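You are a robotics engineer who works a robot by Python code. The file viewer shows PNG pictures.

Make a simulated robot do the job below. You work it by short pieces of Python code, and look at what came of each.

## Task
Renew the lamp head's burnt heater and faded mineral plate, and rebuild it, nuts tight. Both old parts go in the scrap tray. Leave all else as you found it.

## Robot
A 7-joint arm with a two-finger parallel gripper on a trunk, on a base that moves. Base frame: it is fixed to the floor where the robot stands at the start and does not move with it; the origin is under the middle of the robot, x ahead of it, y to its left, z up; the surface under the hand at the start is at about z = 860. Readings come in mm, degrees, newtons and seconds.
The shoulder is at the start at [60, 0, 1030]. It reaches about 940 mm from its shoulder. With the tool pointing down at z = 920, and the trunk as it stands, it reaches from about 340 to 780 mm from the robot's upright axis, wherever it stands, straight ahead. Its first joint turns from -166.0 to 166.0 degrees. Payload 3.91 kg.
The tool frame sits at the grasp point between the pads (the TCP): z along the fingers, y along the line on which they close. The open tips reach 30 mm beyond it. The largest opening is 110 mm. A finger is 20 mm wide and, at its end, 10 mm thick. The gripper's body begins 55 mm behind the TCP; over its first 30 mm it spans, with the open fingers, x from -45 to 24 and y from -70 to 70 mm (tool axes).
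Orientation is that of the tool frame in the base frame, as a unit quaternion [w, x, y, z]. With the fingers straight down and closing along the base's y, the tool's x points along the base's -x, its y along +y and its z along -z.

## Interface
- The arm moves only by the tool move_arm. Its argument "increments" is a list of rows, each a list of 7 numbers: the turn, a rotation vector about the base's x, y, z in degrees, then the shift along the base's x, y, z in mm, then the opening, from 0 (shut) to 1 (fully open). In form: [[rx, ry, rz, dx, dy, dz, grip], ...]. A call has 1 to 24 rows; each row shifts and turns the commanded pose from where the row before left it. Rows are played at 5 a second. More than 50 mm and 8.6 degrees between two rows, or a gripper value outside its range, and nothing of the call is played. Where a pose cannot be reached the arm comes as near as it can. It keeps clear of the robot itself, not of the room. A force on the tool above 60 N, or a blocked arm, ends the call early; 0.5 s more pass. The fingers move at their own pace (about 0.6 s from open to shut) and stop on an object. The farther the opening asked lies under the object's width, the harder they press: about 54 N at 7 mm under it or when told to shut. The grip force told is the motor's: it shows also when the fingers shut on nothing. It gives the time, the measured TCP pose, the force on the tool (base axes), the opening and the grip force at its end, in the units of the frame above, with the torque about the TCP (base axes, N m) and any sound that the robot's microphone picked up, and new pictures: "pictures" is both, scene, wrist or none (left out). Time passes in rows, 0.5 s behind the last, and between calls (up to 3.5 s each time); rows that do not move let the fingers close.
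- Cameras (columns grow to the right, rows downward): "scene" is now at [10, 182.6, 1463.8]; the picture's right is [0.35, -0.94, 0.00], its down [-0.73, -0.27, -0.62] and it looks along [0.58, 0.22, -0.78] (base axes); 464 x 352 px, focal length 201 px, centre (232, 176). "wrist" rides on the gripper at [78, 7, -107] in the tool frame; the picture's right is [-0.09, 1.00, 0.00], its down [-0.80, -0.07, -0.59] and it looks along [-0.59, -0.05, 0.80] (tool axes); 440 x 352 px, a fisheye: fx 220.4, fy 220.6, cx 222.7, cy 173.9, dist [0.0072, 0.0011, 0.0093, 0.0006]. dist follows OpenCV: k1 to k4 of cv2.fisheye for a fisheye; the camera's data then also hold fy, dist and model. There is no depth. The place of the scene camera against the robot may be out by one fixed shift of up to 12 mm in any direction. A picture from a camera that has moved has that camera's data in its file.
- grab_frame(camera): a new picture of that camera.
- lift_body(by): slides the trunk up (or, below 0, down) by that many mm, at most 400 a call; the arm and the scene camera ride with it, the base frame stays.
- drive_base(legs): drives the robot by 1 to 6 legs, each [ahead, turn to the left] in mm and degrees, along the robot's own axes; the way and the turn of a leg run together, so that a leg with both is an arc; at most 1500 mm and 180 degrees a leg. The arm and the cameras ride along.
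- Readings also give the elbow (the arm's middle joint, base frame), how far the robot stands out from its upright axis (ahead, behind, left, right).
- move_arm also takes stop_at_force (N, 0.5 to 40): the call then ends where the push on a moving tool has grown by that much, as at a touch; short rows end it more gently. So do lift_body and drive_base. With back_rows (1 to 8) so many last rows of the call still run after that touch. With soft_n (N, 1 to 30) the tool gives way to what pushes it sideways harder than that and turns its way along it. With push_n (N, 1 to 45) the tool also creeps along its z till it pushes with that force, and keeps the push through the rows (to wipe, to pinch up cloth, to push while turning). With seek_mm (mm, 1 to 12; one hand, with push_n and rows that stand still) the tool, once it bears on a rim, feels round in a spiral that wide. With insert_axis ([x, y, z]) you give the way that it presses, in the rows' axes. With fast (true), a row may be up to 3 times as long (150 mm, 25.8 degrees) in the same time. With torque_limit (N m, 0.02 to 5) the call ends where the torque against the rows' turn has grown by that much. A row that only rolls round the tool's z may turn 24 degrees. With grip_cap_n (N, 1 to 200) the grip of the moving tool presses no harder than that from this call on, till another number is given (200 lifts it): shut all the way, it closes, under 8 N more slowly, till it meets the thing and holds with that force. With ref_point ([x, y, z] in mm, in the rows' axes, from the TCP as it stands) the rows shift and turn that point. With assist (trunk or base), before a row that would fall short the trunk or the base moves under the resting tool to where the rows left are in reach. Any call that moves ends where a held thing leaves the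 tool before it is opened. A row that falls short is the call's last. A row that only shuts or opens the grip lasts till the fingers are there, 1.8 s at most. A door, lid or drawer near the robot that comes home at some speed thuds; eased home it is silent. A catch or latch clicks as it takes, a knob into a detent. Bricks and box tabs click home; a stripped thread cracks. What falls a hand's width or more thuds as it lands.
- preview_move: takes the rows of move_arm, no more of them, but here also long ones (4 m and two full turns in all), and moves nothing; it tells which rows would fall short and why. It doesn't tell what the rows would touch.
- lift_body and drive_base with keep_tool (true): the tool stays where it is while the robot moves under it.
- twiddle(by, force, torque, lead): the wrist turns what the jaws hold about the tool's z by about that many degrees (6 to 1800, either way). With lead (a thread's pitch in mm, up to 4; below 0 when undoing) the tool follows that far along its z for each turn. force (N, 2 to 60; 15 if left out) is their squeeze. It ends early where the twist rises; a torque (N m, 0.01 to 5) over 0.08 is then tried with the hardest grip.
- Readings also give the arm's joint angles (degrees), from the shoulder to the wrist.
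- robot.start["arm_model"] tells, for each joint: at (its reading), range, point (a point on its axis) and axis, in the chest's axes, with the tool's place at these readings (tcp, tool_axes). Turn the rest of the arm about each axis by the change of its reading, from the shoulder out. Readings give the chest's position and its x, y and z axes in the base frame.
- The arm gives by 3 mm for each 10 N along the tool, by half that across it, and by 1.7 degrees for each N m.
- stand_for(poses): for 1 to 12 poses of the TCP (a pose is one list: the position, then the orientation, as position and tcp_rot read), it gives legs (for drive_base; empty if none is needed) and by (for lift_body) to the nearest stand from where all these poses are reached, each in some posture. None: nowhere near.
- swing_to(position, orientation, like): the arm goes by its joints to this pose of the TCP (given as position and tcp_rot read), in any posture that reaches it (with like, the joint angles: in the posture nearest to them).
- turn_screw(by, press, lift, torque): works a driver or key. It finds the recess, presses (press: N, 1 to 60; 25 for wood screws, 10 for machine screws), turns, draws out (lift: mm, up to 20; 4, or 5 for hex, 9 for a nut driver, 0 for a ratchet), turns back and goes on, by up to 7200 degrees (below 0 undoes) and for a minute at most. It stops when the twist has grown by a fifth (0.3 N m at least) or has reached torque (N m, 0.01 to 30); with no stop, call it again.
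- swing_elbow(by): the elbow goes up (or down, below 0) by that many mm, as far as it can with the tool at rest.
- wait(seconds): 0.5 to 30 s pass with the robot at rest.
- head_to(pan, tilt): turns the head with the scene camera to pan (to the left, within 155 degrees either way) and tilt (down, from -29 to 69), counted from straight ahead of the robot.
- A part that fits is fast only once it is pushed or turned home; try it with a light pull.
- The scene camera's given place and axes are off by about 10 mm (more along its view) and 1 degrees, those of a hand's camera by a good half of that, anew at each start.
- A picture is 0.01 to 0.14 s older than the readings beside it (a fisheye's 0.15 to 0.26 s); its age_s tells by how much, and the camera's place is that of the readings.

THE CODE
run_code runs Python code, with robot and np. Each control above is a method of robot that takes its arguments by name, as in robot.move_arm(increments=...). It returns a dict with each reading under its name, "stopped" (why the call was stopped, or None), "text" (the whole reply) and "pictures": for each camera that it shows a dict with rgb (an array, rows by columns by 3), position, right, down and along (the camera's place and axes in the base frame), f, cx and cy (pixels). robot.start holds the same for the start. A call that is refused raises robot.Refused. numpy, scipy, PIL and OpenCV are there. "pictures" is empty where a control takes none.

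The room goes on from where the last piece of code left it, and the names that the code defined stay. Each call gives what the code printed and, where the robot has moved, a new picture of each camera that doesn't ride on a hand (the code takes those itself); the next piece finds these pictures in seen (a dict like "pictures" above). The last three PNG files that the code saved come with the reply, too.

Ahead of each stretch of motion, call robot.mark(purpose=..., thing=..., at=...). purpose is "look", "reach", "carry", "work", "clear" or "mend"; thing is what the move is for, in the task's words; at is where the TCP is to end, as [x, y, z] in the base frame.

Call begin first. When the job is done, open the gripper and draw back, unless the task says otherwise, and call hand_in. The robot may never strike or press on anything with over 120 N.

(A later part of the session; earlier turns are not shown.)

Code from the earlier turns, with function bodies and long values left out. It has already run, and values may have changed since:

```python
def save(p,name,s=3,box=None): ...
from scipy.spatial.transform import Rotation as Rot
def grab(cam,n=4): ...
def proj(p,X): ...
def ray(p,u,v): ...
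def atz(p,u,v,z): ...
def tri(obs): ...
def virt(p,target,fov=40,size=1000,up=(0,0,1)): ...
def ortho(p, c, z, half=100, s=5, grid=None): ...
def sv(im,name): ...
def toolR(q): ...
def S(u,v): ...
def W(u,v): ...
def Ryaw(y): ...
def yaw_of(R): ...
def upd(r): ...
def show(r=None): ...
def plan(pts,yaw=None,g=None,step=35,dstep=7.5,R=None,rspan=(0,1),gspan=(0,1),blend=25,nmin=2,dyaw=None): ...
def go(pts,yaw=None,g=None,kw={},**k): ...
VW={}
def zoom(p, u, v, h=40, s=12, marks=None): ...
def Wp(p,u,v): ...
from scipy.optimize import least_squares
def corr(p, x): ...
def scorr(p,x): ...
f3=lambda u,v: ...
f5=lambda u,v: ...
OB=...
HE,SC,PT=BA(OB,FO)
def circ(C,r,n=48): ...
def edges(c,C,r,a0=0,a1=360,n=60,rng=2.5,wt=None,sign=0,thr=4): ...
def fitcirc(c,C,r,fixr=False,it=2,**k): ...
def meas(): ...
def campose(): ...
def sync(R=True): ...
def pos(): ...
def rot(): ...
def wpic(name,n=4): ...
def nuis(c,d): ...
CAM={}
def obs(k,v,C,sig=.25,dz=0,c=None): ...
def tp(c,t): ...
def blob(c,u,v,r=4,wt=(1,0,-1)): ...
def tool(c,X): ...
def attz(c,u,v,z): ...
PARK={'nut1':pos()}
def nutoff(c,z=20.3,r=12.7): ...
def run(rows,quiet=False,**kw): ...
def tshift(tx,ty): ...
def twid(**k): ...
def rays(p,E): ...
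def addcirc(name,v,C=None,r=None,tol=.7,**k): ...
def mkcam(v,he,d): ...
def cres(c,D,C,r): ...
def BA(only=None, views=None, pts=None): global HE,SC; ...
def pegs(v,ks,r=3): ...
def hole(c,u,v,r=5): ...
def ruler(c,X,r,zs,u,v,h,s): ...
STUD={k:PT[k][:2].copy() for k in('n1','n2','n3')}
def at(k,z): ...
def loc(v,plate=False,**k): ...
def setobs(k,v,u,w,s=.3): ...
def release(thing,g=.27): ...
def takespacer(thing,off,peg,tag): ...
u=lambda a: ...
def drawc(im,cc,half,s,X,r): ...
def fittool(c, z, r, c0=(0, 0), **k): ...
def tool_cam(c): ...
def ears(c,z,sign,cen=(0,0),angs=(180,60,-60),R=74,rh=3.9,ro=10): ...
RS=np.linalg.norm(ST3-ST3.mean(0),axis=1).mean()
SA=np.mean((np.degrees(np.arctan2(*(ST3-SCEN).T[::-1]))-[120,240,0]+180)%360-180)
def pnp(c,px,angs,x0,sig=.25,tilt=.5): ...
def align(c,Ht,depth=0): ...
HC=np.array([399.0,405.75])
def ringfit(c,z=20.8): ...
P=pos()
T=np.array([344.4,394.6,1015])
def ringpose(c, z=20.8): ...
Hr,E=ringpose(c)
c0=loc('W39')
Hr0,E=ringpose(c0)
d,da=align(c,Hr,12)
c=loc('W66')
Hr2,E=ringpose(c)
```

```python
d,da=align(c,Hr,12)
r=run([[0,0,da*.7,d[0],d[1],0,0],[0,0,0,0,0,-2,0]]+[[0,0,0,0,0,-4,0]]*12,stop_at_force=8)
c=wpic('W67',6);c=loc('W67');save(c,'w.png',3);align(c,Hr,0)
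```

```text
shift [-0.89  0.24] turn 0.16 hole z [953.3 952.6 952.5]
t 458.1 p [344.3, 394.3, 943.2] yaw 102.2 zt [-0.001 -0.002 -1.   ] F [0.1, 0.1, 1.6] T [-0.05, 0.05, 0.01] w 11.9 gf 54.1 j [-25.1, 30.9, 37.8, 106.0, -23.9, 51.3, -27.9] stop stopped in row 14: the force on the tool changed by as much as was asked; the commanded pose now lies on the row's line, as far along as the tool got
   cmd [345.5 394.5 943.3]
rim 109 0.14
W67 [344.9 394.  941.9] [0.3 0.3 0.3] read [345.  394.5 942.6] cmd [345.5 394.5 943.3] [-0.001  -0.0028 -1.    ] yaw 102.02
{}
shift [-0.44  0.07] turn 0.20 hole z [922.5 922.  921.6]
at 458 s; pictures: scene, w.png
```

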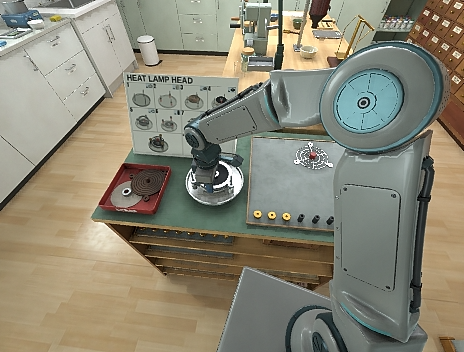

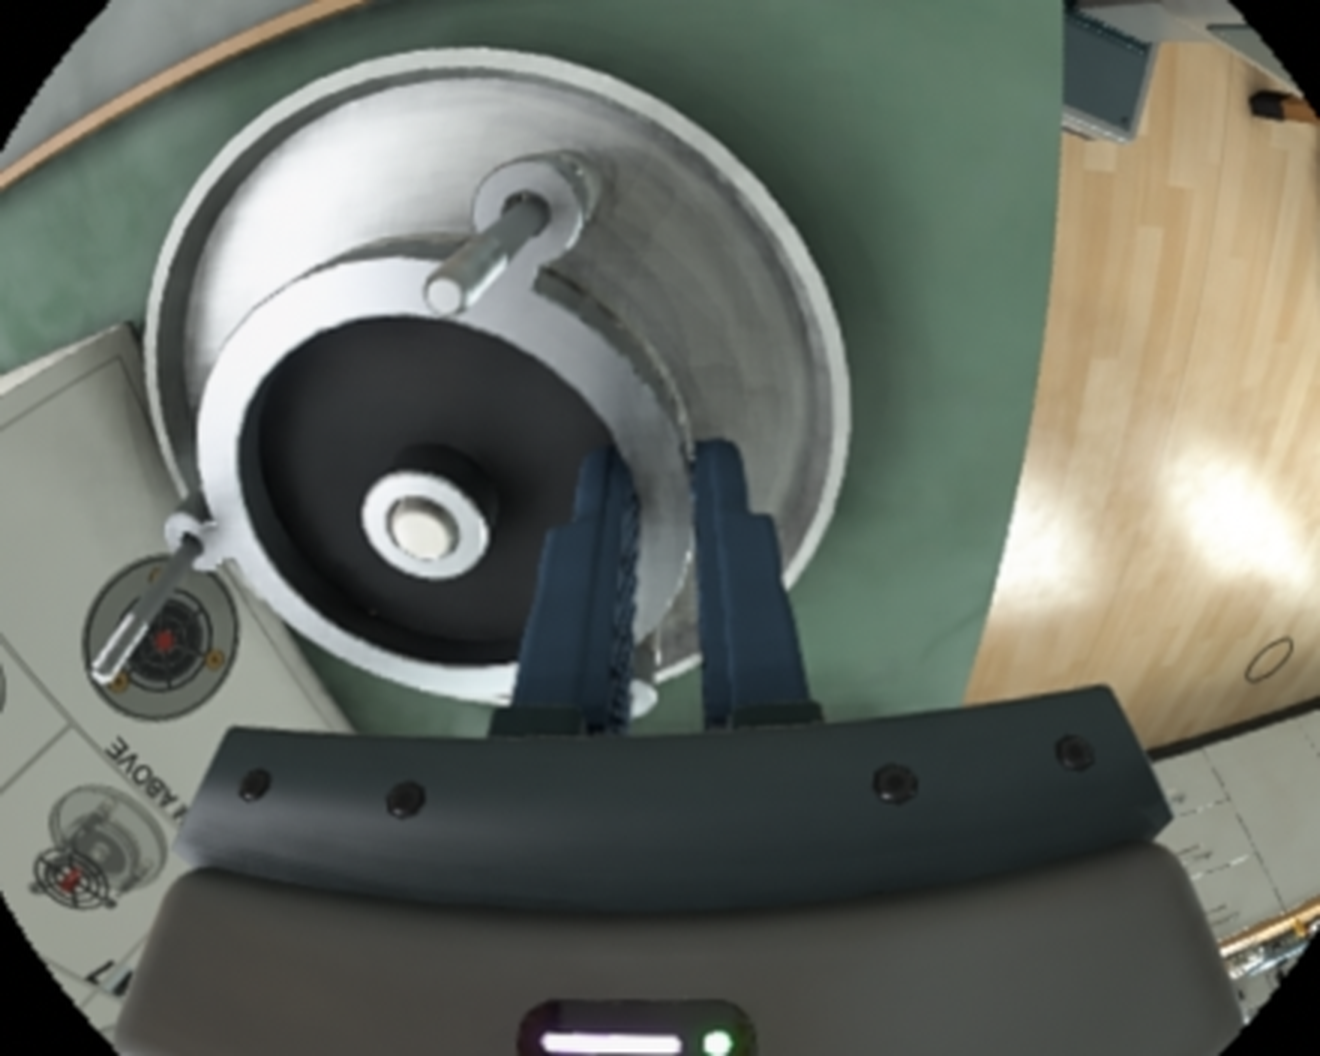

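```python
release('ring',.25)
def fetchsp(thing,key,tag,via=None):
    T=PARK[key]+[0,0,.5]
    robot.mark(purpose='reach',thing=thing,at=T.round().tolist())
    P=pos();top=P*[1,1,0]+[0,0,1025]
    r=go([top,(P+T)/2*[1,1,0]+[0,-30,1020],T+[0,0,70],T+[0,0,10]],132.4,0.29,step=34,rspan=(.2,.8),blend=18)
    r=go([T],step=4,kw=dict(stop_at_force=4))
    c=wpic(tag,6);return c
def sppose(c,z0=15):
    # dark spacer against a lighter ground: silhouette of the far half of the top and the near half of the foot
    Ct,rt,Et,e=fittool(c,z0,7.6,(0,0),rng=4,it=4,n=24,a0=110,a1=250,wt=(1,1,1),sign=1,fixr=True)
    Cb,rb,Eb,e2=fittool(c,z0+30,7.6,(0,0),rng=4,it=4,n=24,a0=-75,a1=75,wt=(1,1,1),sign=1,fixr=True)
    print('top',Ct.round(2),'foot',Cb.round(2),round(e,2),round(e2,2));return Ct,Cb,np.vstack([Et,Eb])
c=fetchsp('third spacer','sp3','W68')
Ct,Cb,E=sppose(c,14);sv(zoom(c,220,160,45,10,E),'a.png')
for v in('W27','W28','W31','W34'): sppose(corr(VW[v],HE),15)
```

```text
t 463.1 p [381.6, 6.0, 918.5] yaw 132.1 zt [ 0.001  0.002 -1.   ] F [0.6, 0.5, -0.2] T [-0.01, 0.01, 0.02] w 31.2 gf 0.1 j [21.4, 10.3, 23.9, 137.8, -7.5, 33.0, -123.7] stop None
   cmd [381.3   7.4 920. ]
t 464.4 p [381.1, 5.8, 907.7] yaw 132.1 zt [ 0.001  0.002 -1.   ] F [-0.5, 0.7, -0.3] T [-0.04, 0.0, 0.01] w 31.2 gf 0.0 j [20.7, 11.8, 23.4, 138.2, -8.9, 31.1, -122.2] stop None
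   cmd [381.3   7.4 910. ]
top [-0.79 -0.61 14.  ] foot [-1.01 -0.69 44.  ] 0.08 0.08
top [ 0.44  0.13 15.  ] foot [ 0.27 -0.05 45.  ] 0.09 0.09
top [ 0.44  0.08 15.  ] foot [ 0.23 -0.01 45.  ] 0.09 0.07
top [-1.4   0.03 15.  ] foot [-1.56 -0.05 45.  ] 0.16 0.07
top [-1.   -0.06 15.  ] foot [-0.99 -0.09 45.  ] 0.15 0.07
at 464 s; pictures: scene, a.png
```

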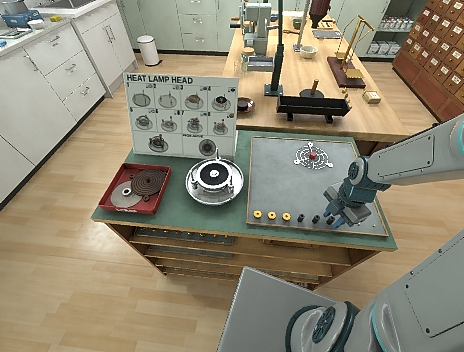

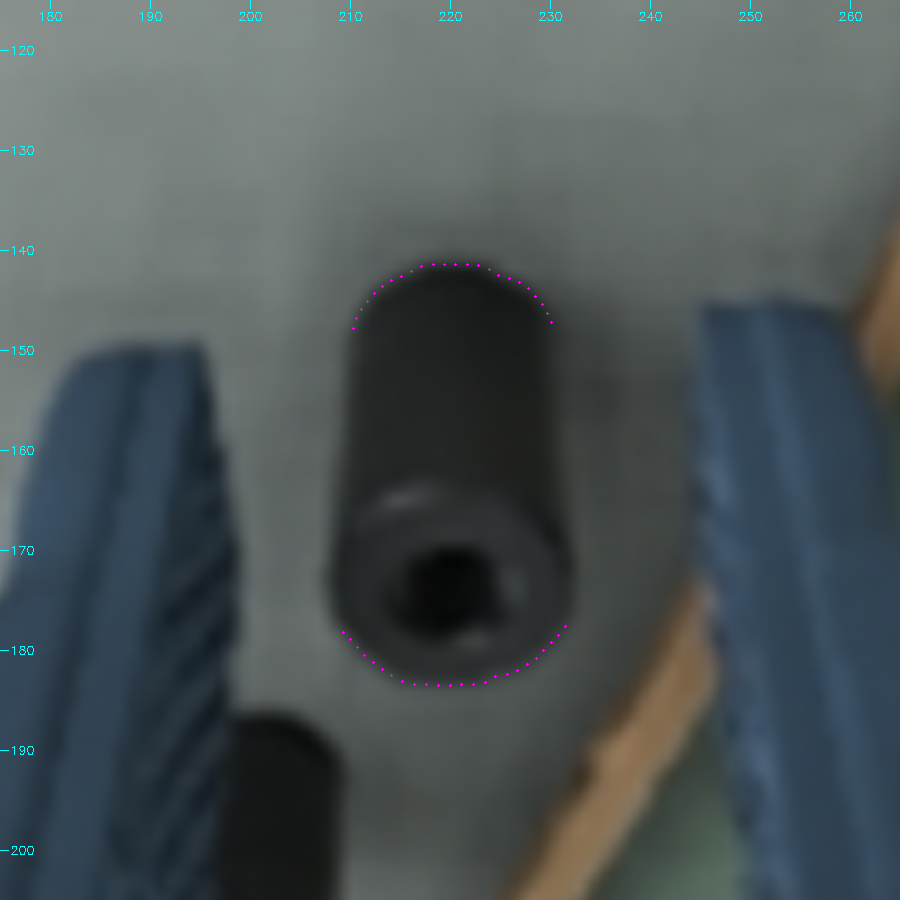

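```python
line=np.array([PT['peg%d'%k] for k in range(1,8)]);A=np.polyfit(np.arange(1,8),line,1)
for k in(8,9): PT['peg%d'%k]=np.r_[(A[0]*k+A[1])[:2],872.8];OB['peg%d'%k]=[]
def pegs2(v,ks):
    c=corr(VW[v],HE);M=[]
    for k in ks:
        C,rr,E,e=fitcirc(c,PT['peg%d'%k],2.4,rng=4,it=4,n=20,wt=(1,.5,-.3),sign=-1,fixr=True);obs('peg%d'%k,v,C,.3,c=c);M.append(E)
    return np.vstack(M)
robot.mark(purpose='carry',thing='third spacer',at=at('n1',967).round().tolist())
r=run([[0,0,0,*tshift(-.7,-.6),0.2],[0,0,0,0,0,0,0.0],[0,0,0,0,0,0,0.0]],grip_cap_n=25)
c=wpic('W69',6);M=pegs('W69',[7,8],r=5);BA(views=['W69']);zf=CAM['W69']['P'][2]-864.0;print('foot at tool z',zf)
sv(zoom(c,260,90,90,5,M),'b.png')
def tostud(k,zf,tag):
    P=pos();T=at(k,971.5+zf+7)
    r=go([P+[0,0,60],(P+T)/2*[1,1,0]+[0,0,1040],T+[0,0,16],T],132.4,0.0,step=32,blend=14)
    c=wpic(tag,6);return loc(tag)
c=tostud('n1',zf,'W70');Ct,Cb,E=sppose(c,zf-30);d=at('n1',971.5)-tp(c,Cb);print(d)
sv(zoom(c,220,145,45,10,np.vstack([E,proj(c,circ(at('n1',960),3,16)),proj(c,circ(at('n1',922),3,16))])),'a.png')
```

```text
t 465.8 p [381.8, 7.7, 907.7] yaw 132.4 zt [ 0.003  0.001 -1.   ] F [-0.4, 0.6, 0.4] T [-0.02, 0.0, -0.03] w 14.1 gf 21.3 j [20.5, 11.8, 23.5, 138.3, -9.1, 31.1, -122.1] stop None
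   cmd [381.3   8.4 910. ]
   {'mean force': [-0.1, -0.23, 0.31]}
W69 [382.4   6.2 908. ] [0.3 0.2 0.7] read [382.    8.9 908.4] cmd [381.3   8.4 910. ] [ 0.0025 -0.0005 -1.    ] yaw 132.27
{}
foot at tool z 43.9949553609008
t 470.3 p [470.0, 422.1, 1021.9] yaw 132.4 zt [ 0.003  0.001 -1.   ] F [0.6, 0.2, 0.0] T [0.03, 0.03, -0.03] w 14.0 gf 21.4 j [-24.2, 39.0, 35.7, 76.7, -22.8, 71.4, -71.4] stop None
   cmd [ 470.8  422.4 1022.5]
rim 112 0.13
W70 [ 469.8  421.9 1021.6] [0.4 0.5 0.5] read [ 470.6  422.4 1022.2] cmd [ 470.8  422.4 1022.5] [ 0.0003  0.0005 -1.    ] yaw 132.39
{}
top [-0.76  0.03 13.99] foot [-0.91 -0.03 43.99] 0.06 0.08
[ 1.59488074 -0.25629506 -6.06305459]
at 470 s; pictures: scene, b.png, a.png
```

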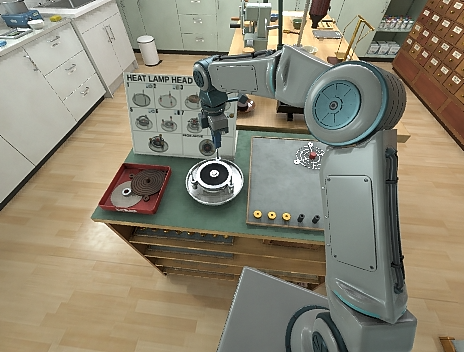

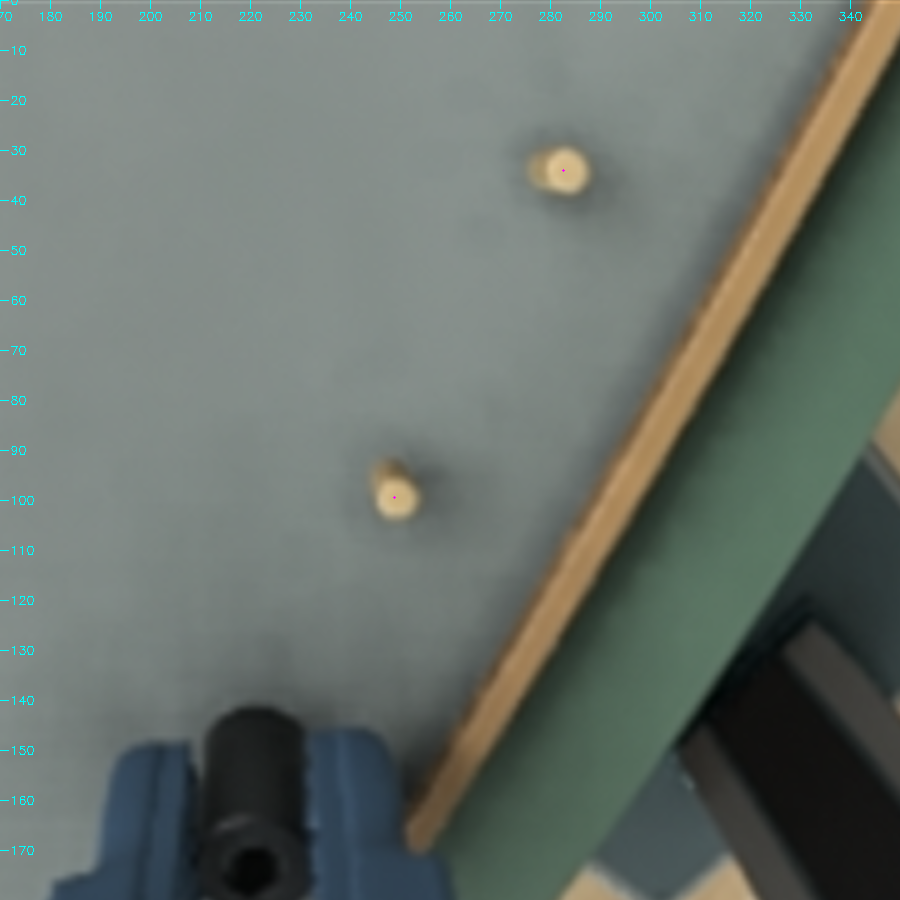

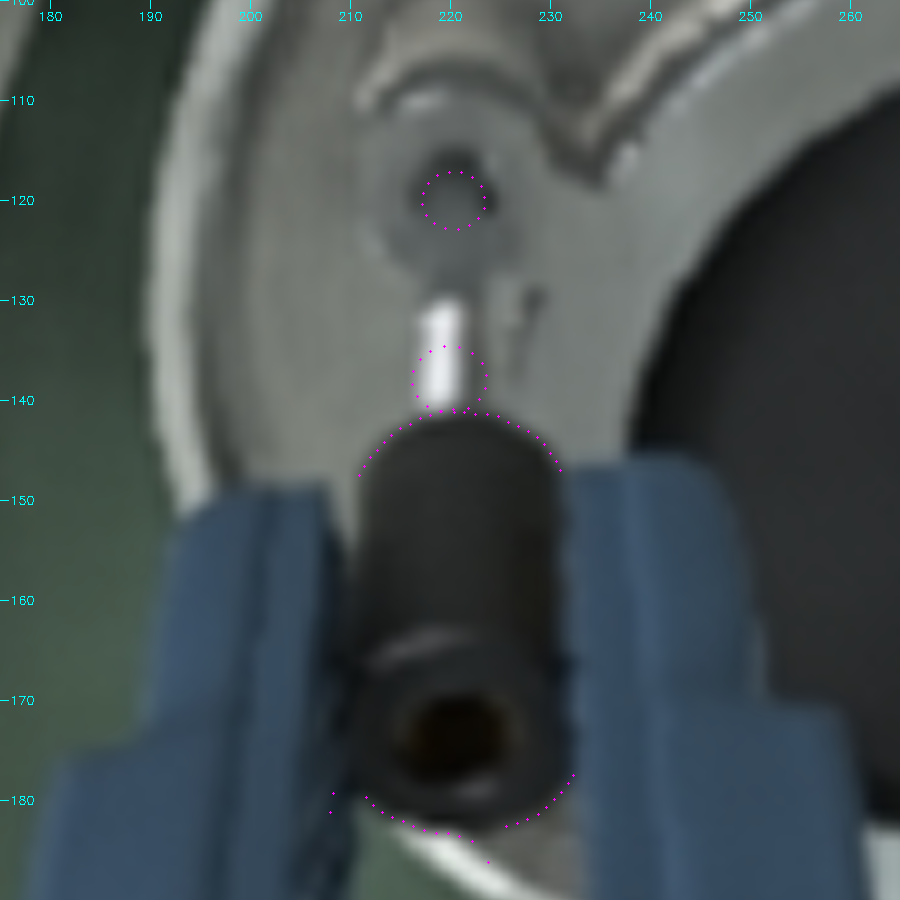

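```python
def threadsp(k,d,Cb,tag,zs=922):
    r=run([[0,0,0,d[0]*.85,d[1]*.85,(d[2]+2.5)/2,0],[0,0,0,0,0,(d[2]+2.5)/2,0]],stop_at_force=4)
    c=wpic(tag+'a',6);c=loc(tag+'a');d=at(k,971.5)-tp(c,Cb);print('rest',d.round(2))
    if np.hypot(*d[:2])>1.6 or r['stopped']: return c
    r=run([[0,0,0,d[0]*.8,d[1]*.8,-1,0]]+[[0,0,0,0,0,-3,0]]*3+[[0,0,0,0,0,-4.5,0]]*11,stop_at_force=5)
    c=wpic(tag+'b',6);c=loc(tag+'b');print('foot',tp(c,Cb).round(2),(at(k,zs)-tp(c,Cb)).round(2));return c
c=threadsp('n1',d,Cb,'W71');sv(zoom(c,220,160,45,10),'a.png')
```

```text
t 471.1 p [471.9, 421.9, 1017.9] yaw 132.4 zt [ 0.001  0.002 -1.   ] F [0.6, 0.0, 0.1] T [0.03, -0.02, -0.02] w 14.0 gf 21.2 j [-24.2, 39.3, 35.6, 76.7, -23.0, 71.1, -71.5] stop None
   cmd [ 472.2  422.2 1018.9]
rim 114 0.17
W71a [ 471.6  421.6 1017.9] [0.4 0.5 0.5] read [ 472.1  422.1 1017.8] cmd [ 472.2  422.2 1018.9] [-0.0005 -0.0007 -1.    ] yaw 132.44
{}
rest [-0.17  0.09 -2.42]
t 473.3 p [471.9, 422.0, 994.3] yaw 132.4 zt [ 0.003  0.001 -1.   ] F [-0.6, 0.3, -0.8] T [0.03, -0.01, 0.01] w 14.0 gf 21.2 j [-24.3, 40.4, 35.0, 78.7, -23.6, 68.2, -70.8] stop stopped in row 9: the force on the tool changed by as much as was asked; the commanded pose now lies on the row's line, as far along as the tool got
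   cmd [472.1 422.2 994.9]
rim 115 0.14
W71b [470.9 421.4 995.2] [0.4 0.5 0.5] read [472.  422.3 994.9] cmd [472.1 422.2 994.9] [-0.0002  0.     -1.    ] yaw 132.37
{}
foot [470.26 422.14 951.24] [  0.58   0.25 -29.24]
at 473 s; pictures: scene, a.png
```

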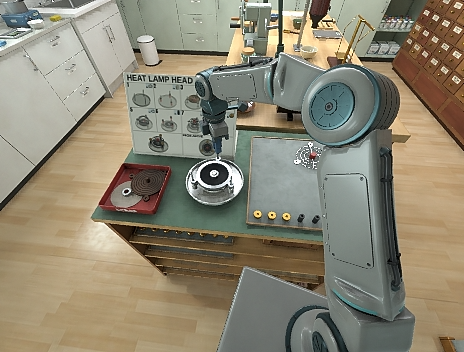

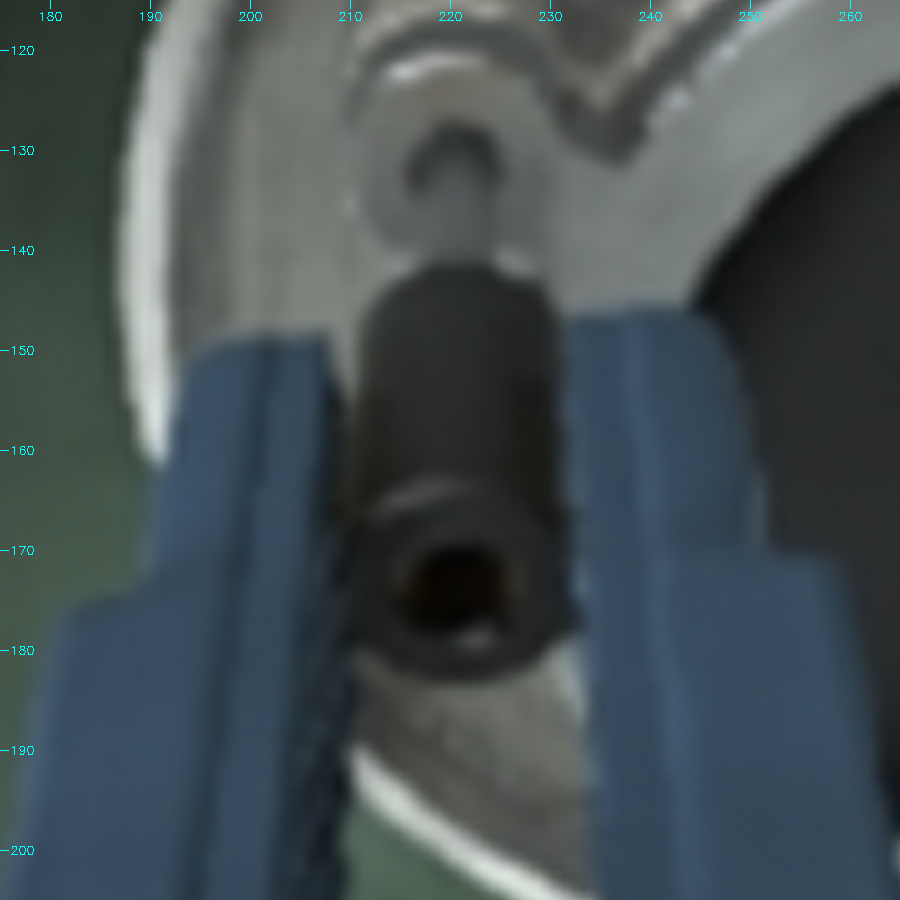

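```python
def finishsp(k,Cb,c,tag,zs=922):
    d=at(k,zs)-tp(c,Cb);n=int(np.ceil((-d[2]+3)/4))
    r=run([[0,0,0,d[0],d[1],.2,0],[0,0,0,0,0,-2,0]]+[[0,0,0,0,0,-4,0]]*n,stop_at_force=6)
    c=wpic(tag,6);c=loc(tag);print('foot',tp(c,Cb).round(2),(at(k,zs)-tp(c,Cb)).round(2));return c
c=finishsp('n1',Cb,c,'W72');sv(zoom(c,220,160,45,10),'a.png')
```

```text
t 476.2 p [472.2, 421.2, 965.5] yaw 132.4 zt [ 0.003  0.001 -1.   ] F [-0.8, 1.1, 1.3] T [0.02, 0.0, -0.04] w 14.0 gf 21.8 j [-24.6, 42.2, 34.1, 80.7, -24.7, 64.5, -70.0] stop stopped in row 11: the force on the tool changed by as much as was asked; the commanded pose now lies on the row's line, as far along as the tool got
   cmd [472.6 422.5 965.8]
rim 107 0.14
W72 [471.4 421.7 965.1] [0.3 0.4 0.4] read [472.4 421.4 966.1] cmd [472.6 422.5 965.8] [ 0.0024  0.0018 -1.    ] yaw 132.38
{}
foot [470.91 422.5  921.12] [-0.07 -0.11  0.88]
at 476 s; pictures: scene, a.png
```

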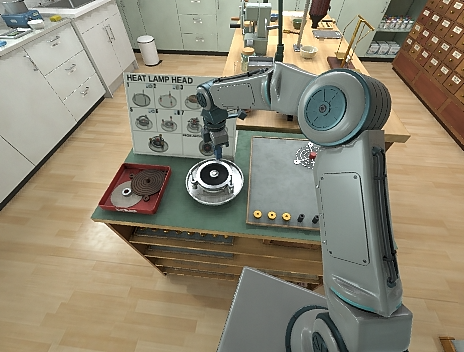

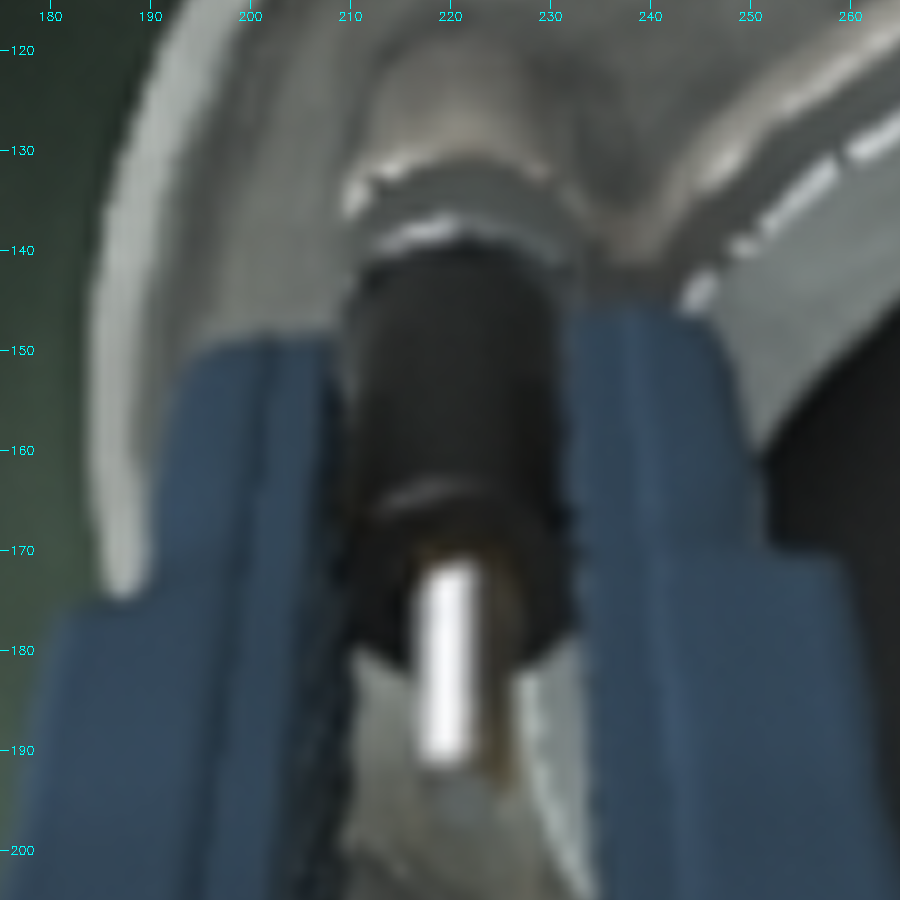

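```python
release('third spacer')
c=fetchsp('second spacer','sp2','W73')
M=pegs('W73',[7],r=5);BA(views=['W73']);zf=CAM['W73']['P'][2]-864.2;print('zf',zf)
Ct,Cb,E=sppose(c,zf-30);sv(zoom(c,220,160,45,10,E),'a.png');save(c,'w.png',3)
```

```text
t 481.7 p [369.3, 49.0, 922.0] yaw 132.5 zt [-0.003  0.003 -1.   ] F [0.0, 0.5, -0.6] T [-0.03, 0.03, 0.0] w 36.2 gf 0.0 j [18.8, 9.4, 29.4, 138.8, -8.1, 33.5, -115.4] stop None
   cmd [370.9  50.2 921.8]
t 482.8 p [370.2, 49.4, 911.2] yaw 132.5 zt [-0.004  0.002 -1.   ] F [-0.7, -0.4, 0.5] T [-0.01, 0.01, 0.04] w 31.8 gf 0.0 j [17.9, 11.1, 28.8, 139.2, -9.9, 31.6, -113.6] stop None
   cmd [370.9  50.2 911.8]
W73 [371.7  48.2 911.2] [0.4 0.3 0.9] read [370.6  50.  911.2] cmd [370.9  50.2 911.8] [-0.0021  0.0018 -1.    ] yaw 132.37
{}
zf 47.0138064719348
top [-1.4  -0.44 17.01] foot [-1.59 -0.61 47.01] 0.04 0.07
at 483 s; pictures: scene, a.png, w.png
```

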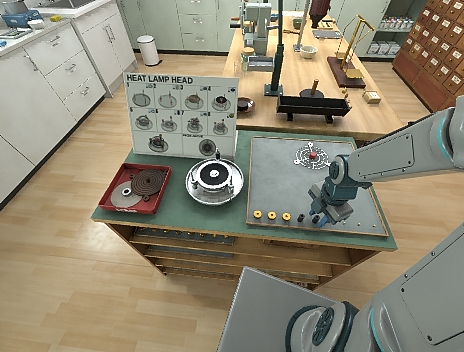

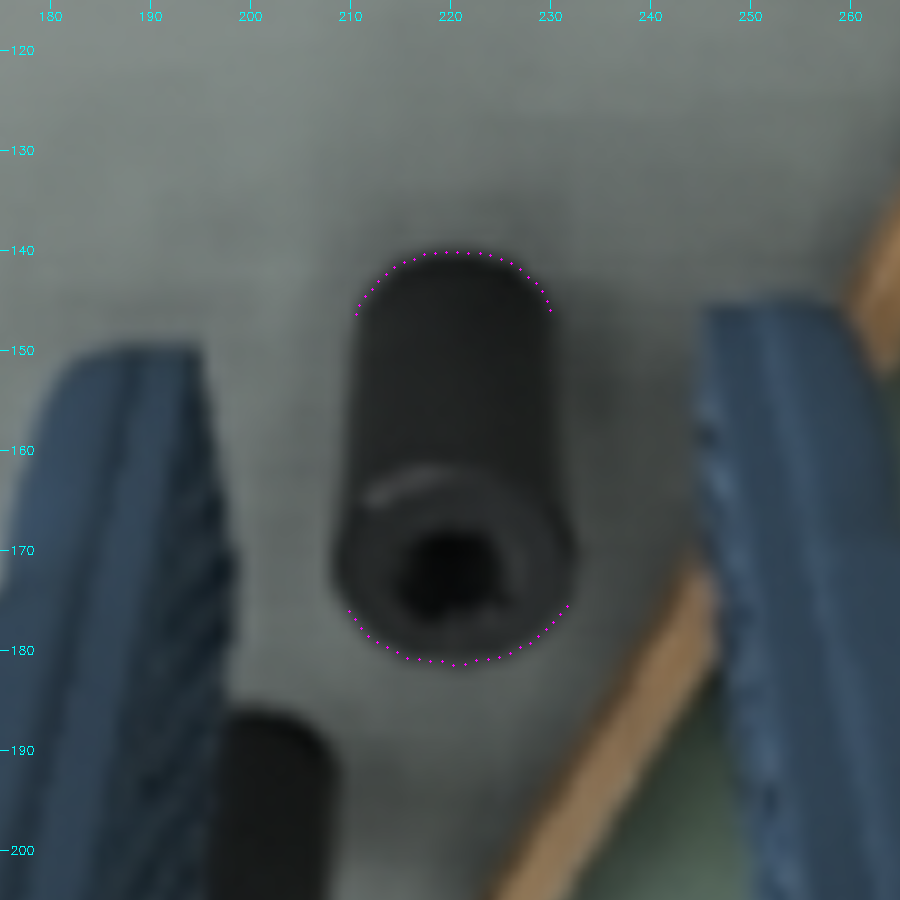

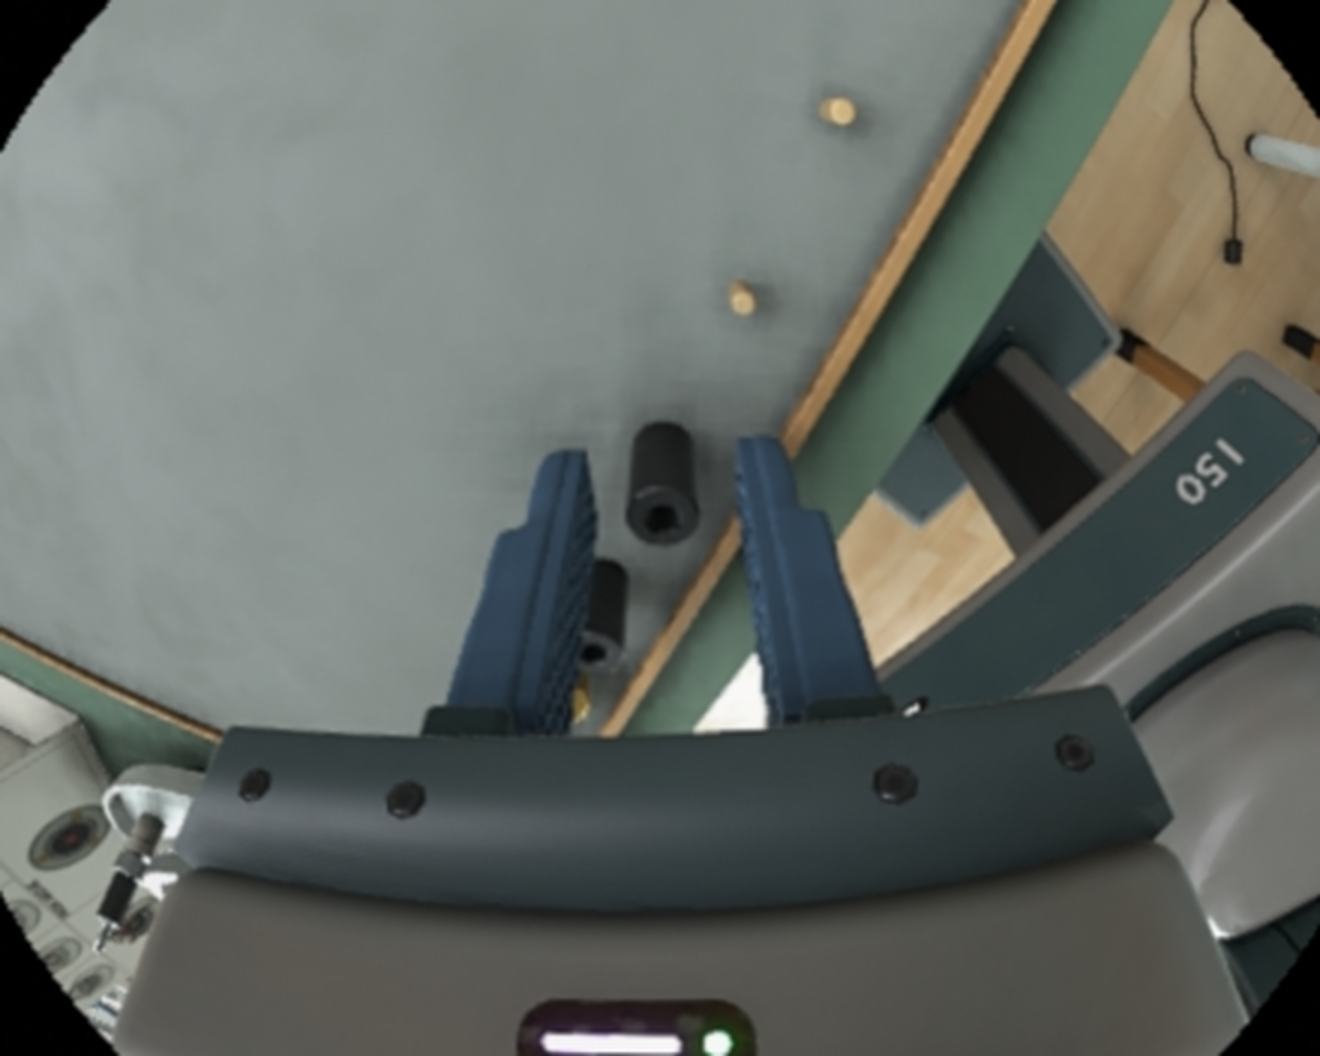

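```python
def gripsp(thing,k,off,pg,tag):
    robot.mark(purpose='carry',thing=thing,at=at(k,967).round().tolist())
    r=run([[0,0,0,*(tshift(*off[:2])+[0,0,off[2]]),0.2],[0,0,0,0,0,0,0.0],[0,0,0,0,0,0,0.0]],grip_cap_n=25)
    c=wpic(tag,6);M=pegs(tag,pg,r=5);BA(views=[tag]);zf=CAM[tag]['P'][2]-864.6;print('foot at tool z',zf);return zf
def threadsp(k,d,Cb,tag,zs=921.8):
    r=run([[0,0,0,d[0]*.85,d[1]*.85,(d[2]+2.5)/2,0],[0,0,0,0,0,(d[2]+2.5)/2,0]],stop_at_force=4)
    c=wpic(tag+'a',6);c=loc(tag+'a');d=at(k,954.5)-tp(c,Cb);print('rest',d.round(2))
    if np.hypot(*d[:2])>1.6 or r['stopped']: return c
    r=run([[0,0,0,d[0]*.8,d[1]*.8,-1,0]]+[[0,0,0,0,0,(d[2]+1)/5,0]]*5,stop_at_force=5)
    c=wpic(tag+'b',6);c=loc(tag+'b');print('foot',tp(c,Cb).round(2),(at(k,zs)-tp(c,Cb)).round(2))
    if r['stopped']: return c
    return finishsp(k,Cb,c,tag+'c',zs)
zf=gripsp('second spacer','n2',(-1.2,-.5,-1.5),[6,7],'W74')
c=tostud('n2',zf,'W75');Ct,Cb,E=sppose(c,zf-30);d=at('n2',971.5)-tp(c,Cb);print(d)
sv(zoom(c,220,145,45,10,np.vstack([E,proj(c,circ(at('n2',960),3,16)),proj(c,circ(at('n2',922),3,16))])),'a.png')
if np.hypot(*d[:2])<4 and abs(Ct[0]-Cb[0])<.6:
    c=threadsp('n2',d,Cb,'W76');sv(zoom(c,220,160,45,10),'b.png')
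```

```text
t 484.5 p [368.9, 51.6, 908.7] yaw 132.5 zt [-0.004  0.002 -1.   ] F [0.2, 0.5, 0.0] T [0.01, -0.04, 0.04] w 14.1 gf 21.9 j [17.5, 11.4, 28.7, 139.3, -10.3, 31.3, -113.0] stop None
   cmd [370.5  51.4 910.3]
   {'mean force': [0.17, 0.06, 0.05]}
W74 [371.1  49.2 908.6] [0.3 0.2 0.6] read [369.8  51.5 908.9] cmd [370.5  51.4 910.3] [-0.0022  0.0021 -1.    ] yaw 132.44
{}
foot at tool z 43.976889901370555
t 489.0 p [348.3, 458.4, 1020.2] yaw 132.5 zt [-0.002  0.001 -1.   ] F [0.4, -0.2, 0.1] T [-0.02, -0.03, -0.02] w 14.1 gf 22.4 j [-29.1, 33.8, 42.4, 88.2, -23.8, 67.4, -56.5] stop None
   cmd [ 348.6  460.7 1022.5]
rim 88 0.14
W75 [ 347.6  459.9 1020.7] [0.7 0.6 0.4] read [ 348.8  459.6 1020.2] cmd [ 348.6  460.7 1022.5] [-0.0032 -0.     -1.    ] yaw 132.35
{}
top [ 0.31  0.3  13.98] foot [-0.33 -0.02 43.98] 0.59 0.06
[ 1.34514681  0.49013493 -5.26833169]
at 489 s; pictures: scene, a.png
```

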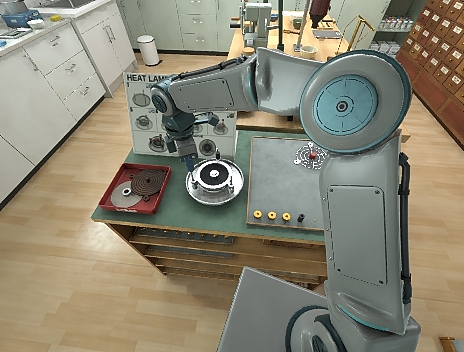

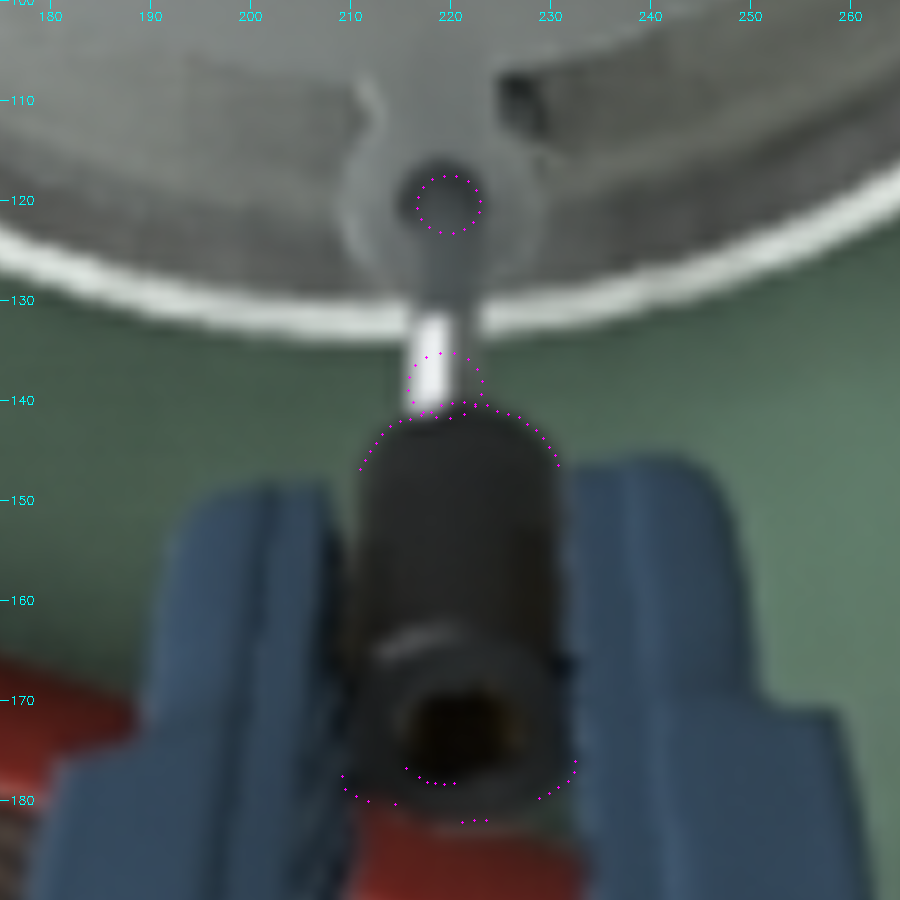

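```python
STUD['n2']=STUD['n2']+[.2,.2];d=at('n2',971.5)-tp(c,Cb)
c=threadsp('n2',d,Cb,'W76');sv(zoom(c,220,160,45,10),'b.png')
```

```text
t 489.8 p [349.9, 459.6, 1018.5] yaw 132.5 zt [-0.004  0.002 -1.   ] F [0.1, -0.3, -0.2] T [-0.02, -0.01, 0.02] w 14.1 gf 21.1 j [-29.1, 34.1, 42.3, 88.1, -23.9, 67.2, -56.6] stop None
   cmd [ 349.9  461.3 1019.7]
rim 88 0.13
W76a [ 350.   460.2 1018.4] [0.8 0.5 0.4] read [ 350.9  460.2 1019. ] cmd [ 349.9  461.3 1019.7] [-0.0062  0.0014 -1.    ] yaw 132.40
{}
rest [ -0.66   0.34 -19.96]
t 491.4 p [348.5, 461.0, 999.4] yaw 132.5 zt [-0.004  0.002 -1.   ] F [0.5, 0.1, 0.1] T [0.0, -0.04, -0.02] w 14.1 gf 21.7 j [-29.6, 35.3, 41.6, 89.6, -24.9, 64.7, -55.7] stop None
   cmd [349.4 461.5 999.7]
rim 85 0.12
W76b [348.6 461.8 999.6] [0.6 0.5 0.4] read [349.2 461.9 999.1] cmd [349.4 461.5 999.7] [-0.0042 -0.0014 -1.    ] yaw 132.39
{}
foot [348.24 461.99 955.59] [  0.58  -1.11 -33.79]
t 492.7 p [349.2, 460.4, 996.2] yaw 132.5 zt [-0.004  0.002 -1.   ] F [0.6, -0.8, 1.3] T [0.01, 0.0, 0.02] w 14.1 gf 21.7 j [-29.5, 35.4, 41.5, 89.9, -24.9, 64.4, -55.7] stop stopped in row 4: the force on the tool changed by as much as was asked; the commanded pose now lies on the row's line, as far along as the tool got
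   cmd [350.  460.4 996.3]
rim 82 0.12
W76c [349.2 460.6 996.4] [0.6 0.5 0.4] read [349.6 461.  996.9] cmd [350.  460.4 996.3] [-0.0026  0.0023 -1.    ] yaw 132.42
{}
foot [348.9  460.97 952.42] [ -0.08  -0.08 -30.62]
at 493 s; pictures: scene, b.png
```

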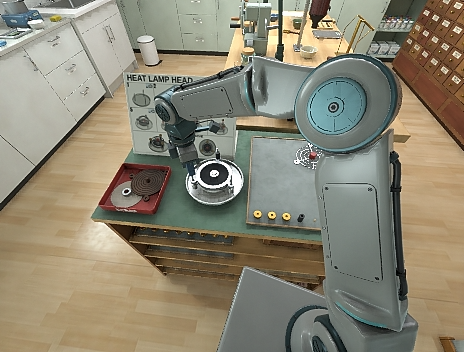

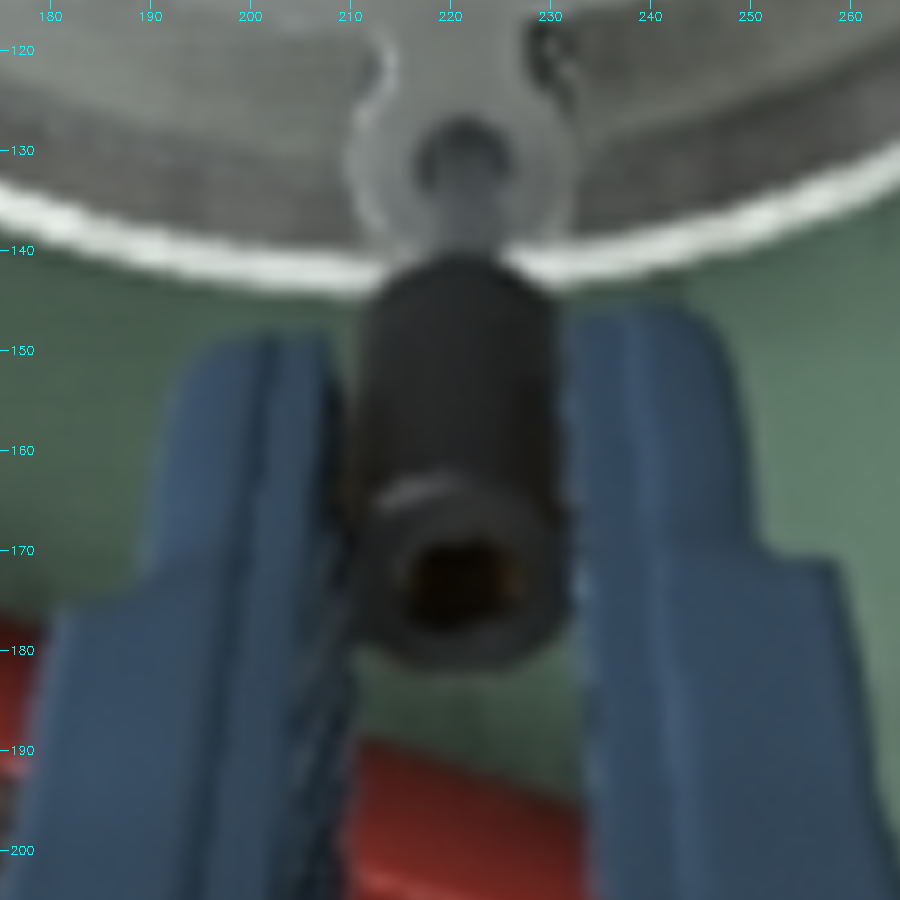

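```python
r=run([[0,0,0,-.45,.55,.3,0],[0,0,0,0,0,-2,0]]+[[0,0,0,0,0,-4,0]]*8,stop_at_force=6)
c=wpic('W77',6);c=loc('W77');print('foot',tp(c,Cb).round(2),(at('n2',921.8)-tp(c,Cb)).round(2));sv(zoom(c,220,160,45,10),'b.png')
```

```text
t 494.0 p [349.1, 460.7, 995.8] yaw 132.5 zt [-0.004  0.002 -1.   ] F [0.1, -0.1, -0.4] T [0.04, 0.0, 0.01] w 14.1 gf 21.8 j [-29.6, 35.4, 41.4, 89.9, -24.9, 64.4, -55.7] stop stopped in row 4: the force on the tool changed by as much as was asked; the commanded pose now lies on the row's line, as far along as the tool got
   cmd [349.5 461.  995.9]
rim 84 0.11
W77 [349.  460.6 996.3] [0.6 0.6 0.4] read [349.5 461.3 996.4] cmd [349.5 461.  995.9] [-0.003  0.001 -1.   ] yaw 132.41
{}
foot [348.65 460.93 952.36] [  0.17  -0.05 -30.56]
at 494 s; pictures: scene, b.png
```

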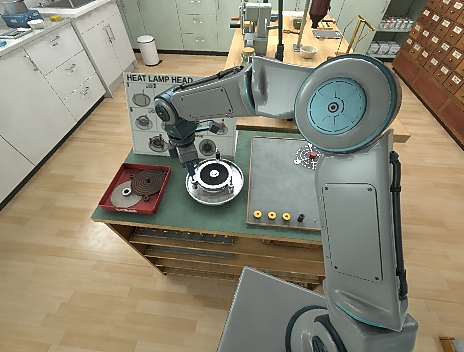

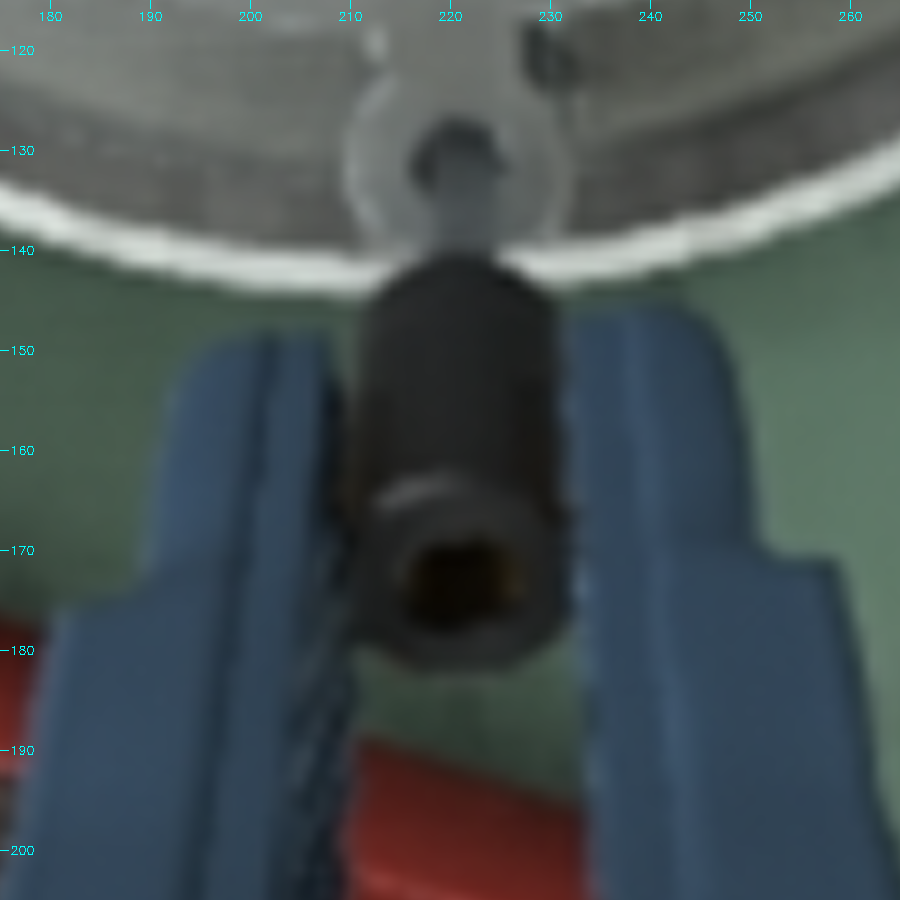

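```python
r=run([[0,0,0,0,0,0,0]]*6,push_n=8,seek_mm=1.5);print(r['text'])
c=wpic('W78',6);c=loc('W78');print('foot',tp(c,Cb).round(2),(at('n2',921.8)-tp(c,Cb)).round(2));sv(zoom(c,220,160,45,10),'b.png')
```

```text
t 512.9 p [348.5, 459.6, 965.6] yaw 132.2 zt [ 0.006  0.004 -1.   ] F [-1.3, 2.4, 9.0] T [0.04, 0.07, 0.02] w 14.1 gf 21.8 j [-30.8, 37.0, 39.4, 92.2, -26.3, 60.1, -54.3] stop None
   cmd [348.9 459.9 965.7]
   {'mean force': [-0.49, 1.06, 6.94], 'the tool went since the first touch': [0.0, -0.2, -0.4]}
clock: 512.9
position: [348.5, 459.6, 965.6]
tcp_rot: [-0.003, 0.914, -0.405, 0.002]
force: [-1.3, 2.4, 9.0]
mean force: [-0.49, 1.06, 6.94]
ft_torque: [0.04, 0.07, 0.02]
gripper_width: 14.1
grasp_force: 21.8
joint angles: [-30.8, 37.0, 39.4, 92.2, -26.3, 60.1, -54.3]
elbow: [263.1, 150.2, 1315.5]
joints allow a turn about the tool's z of: [290.0, -140.0]
the tool went since the first touch: [0.0, -0.2, -0.4]
trunk travel left (down, up): [-474.0, 136.0]
robot x, y, heading: [2.1, 2.7, 0.1]
stands out: [419.0, 250.0, 515.0, 258.0]
chest position: [-0.4, -0.2, 1028.6]
chest axes: [[1.0, -0.0002, 0.0006], [0.0002, 1.0, -0.0001], [-0.0006, 0.0001, 1.0]]
head pan, tilt: [20.5, 51.6]
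rim 75 0.11
W78 [349.2 461.3 965.2] [0.5 0.5 0.3] read [348.9 460.9 965.6] cmd [348.9 459.9 965.7] [ 0.0046  0.0025 -1.    ] yaw 132.13
{}
foot [349.24 461.7  921.19] [-0.42 -0.81  0.61]
at 513 s; pictures: scene, b.png
```

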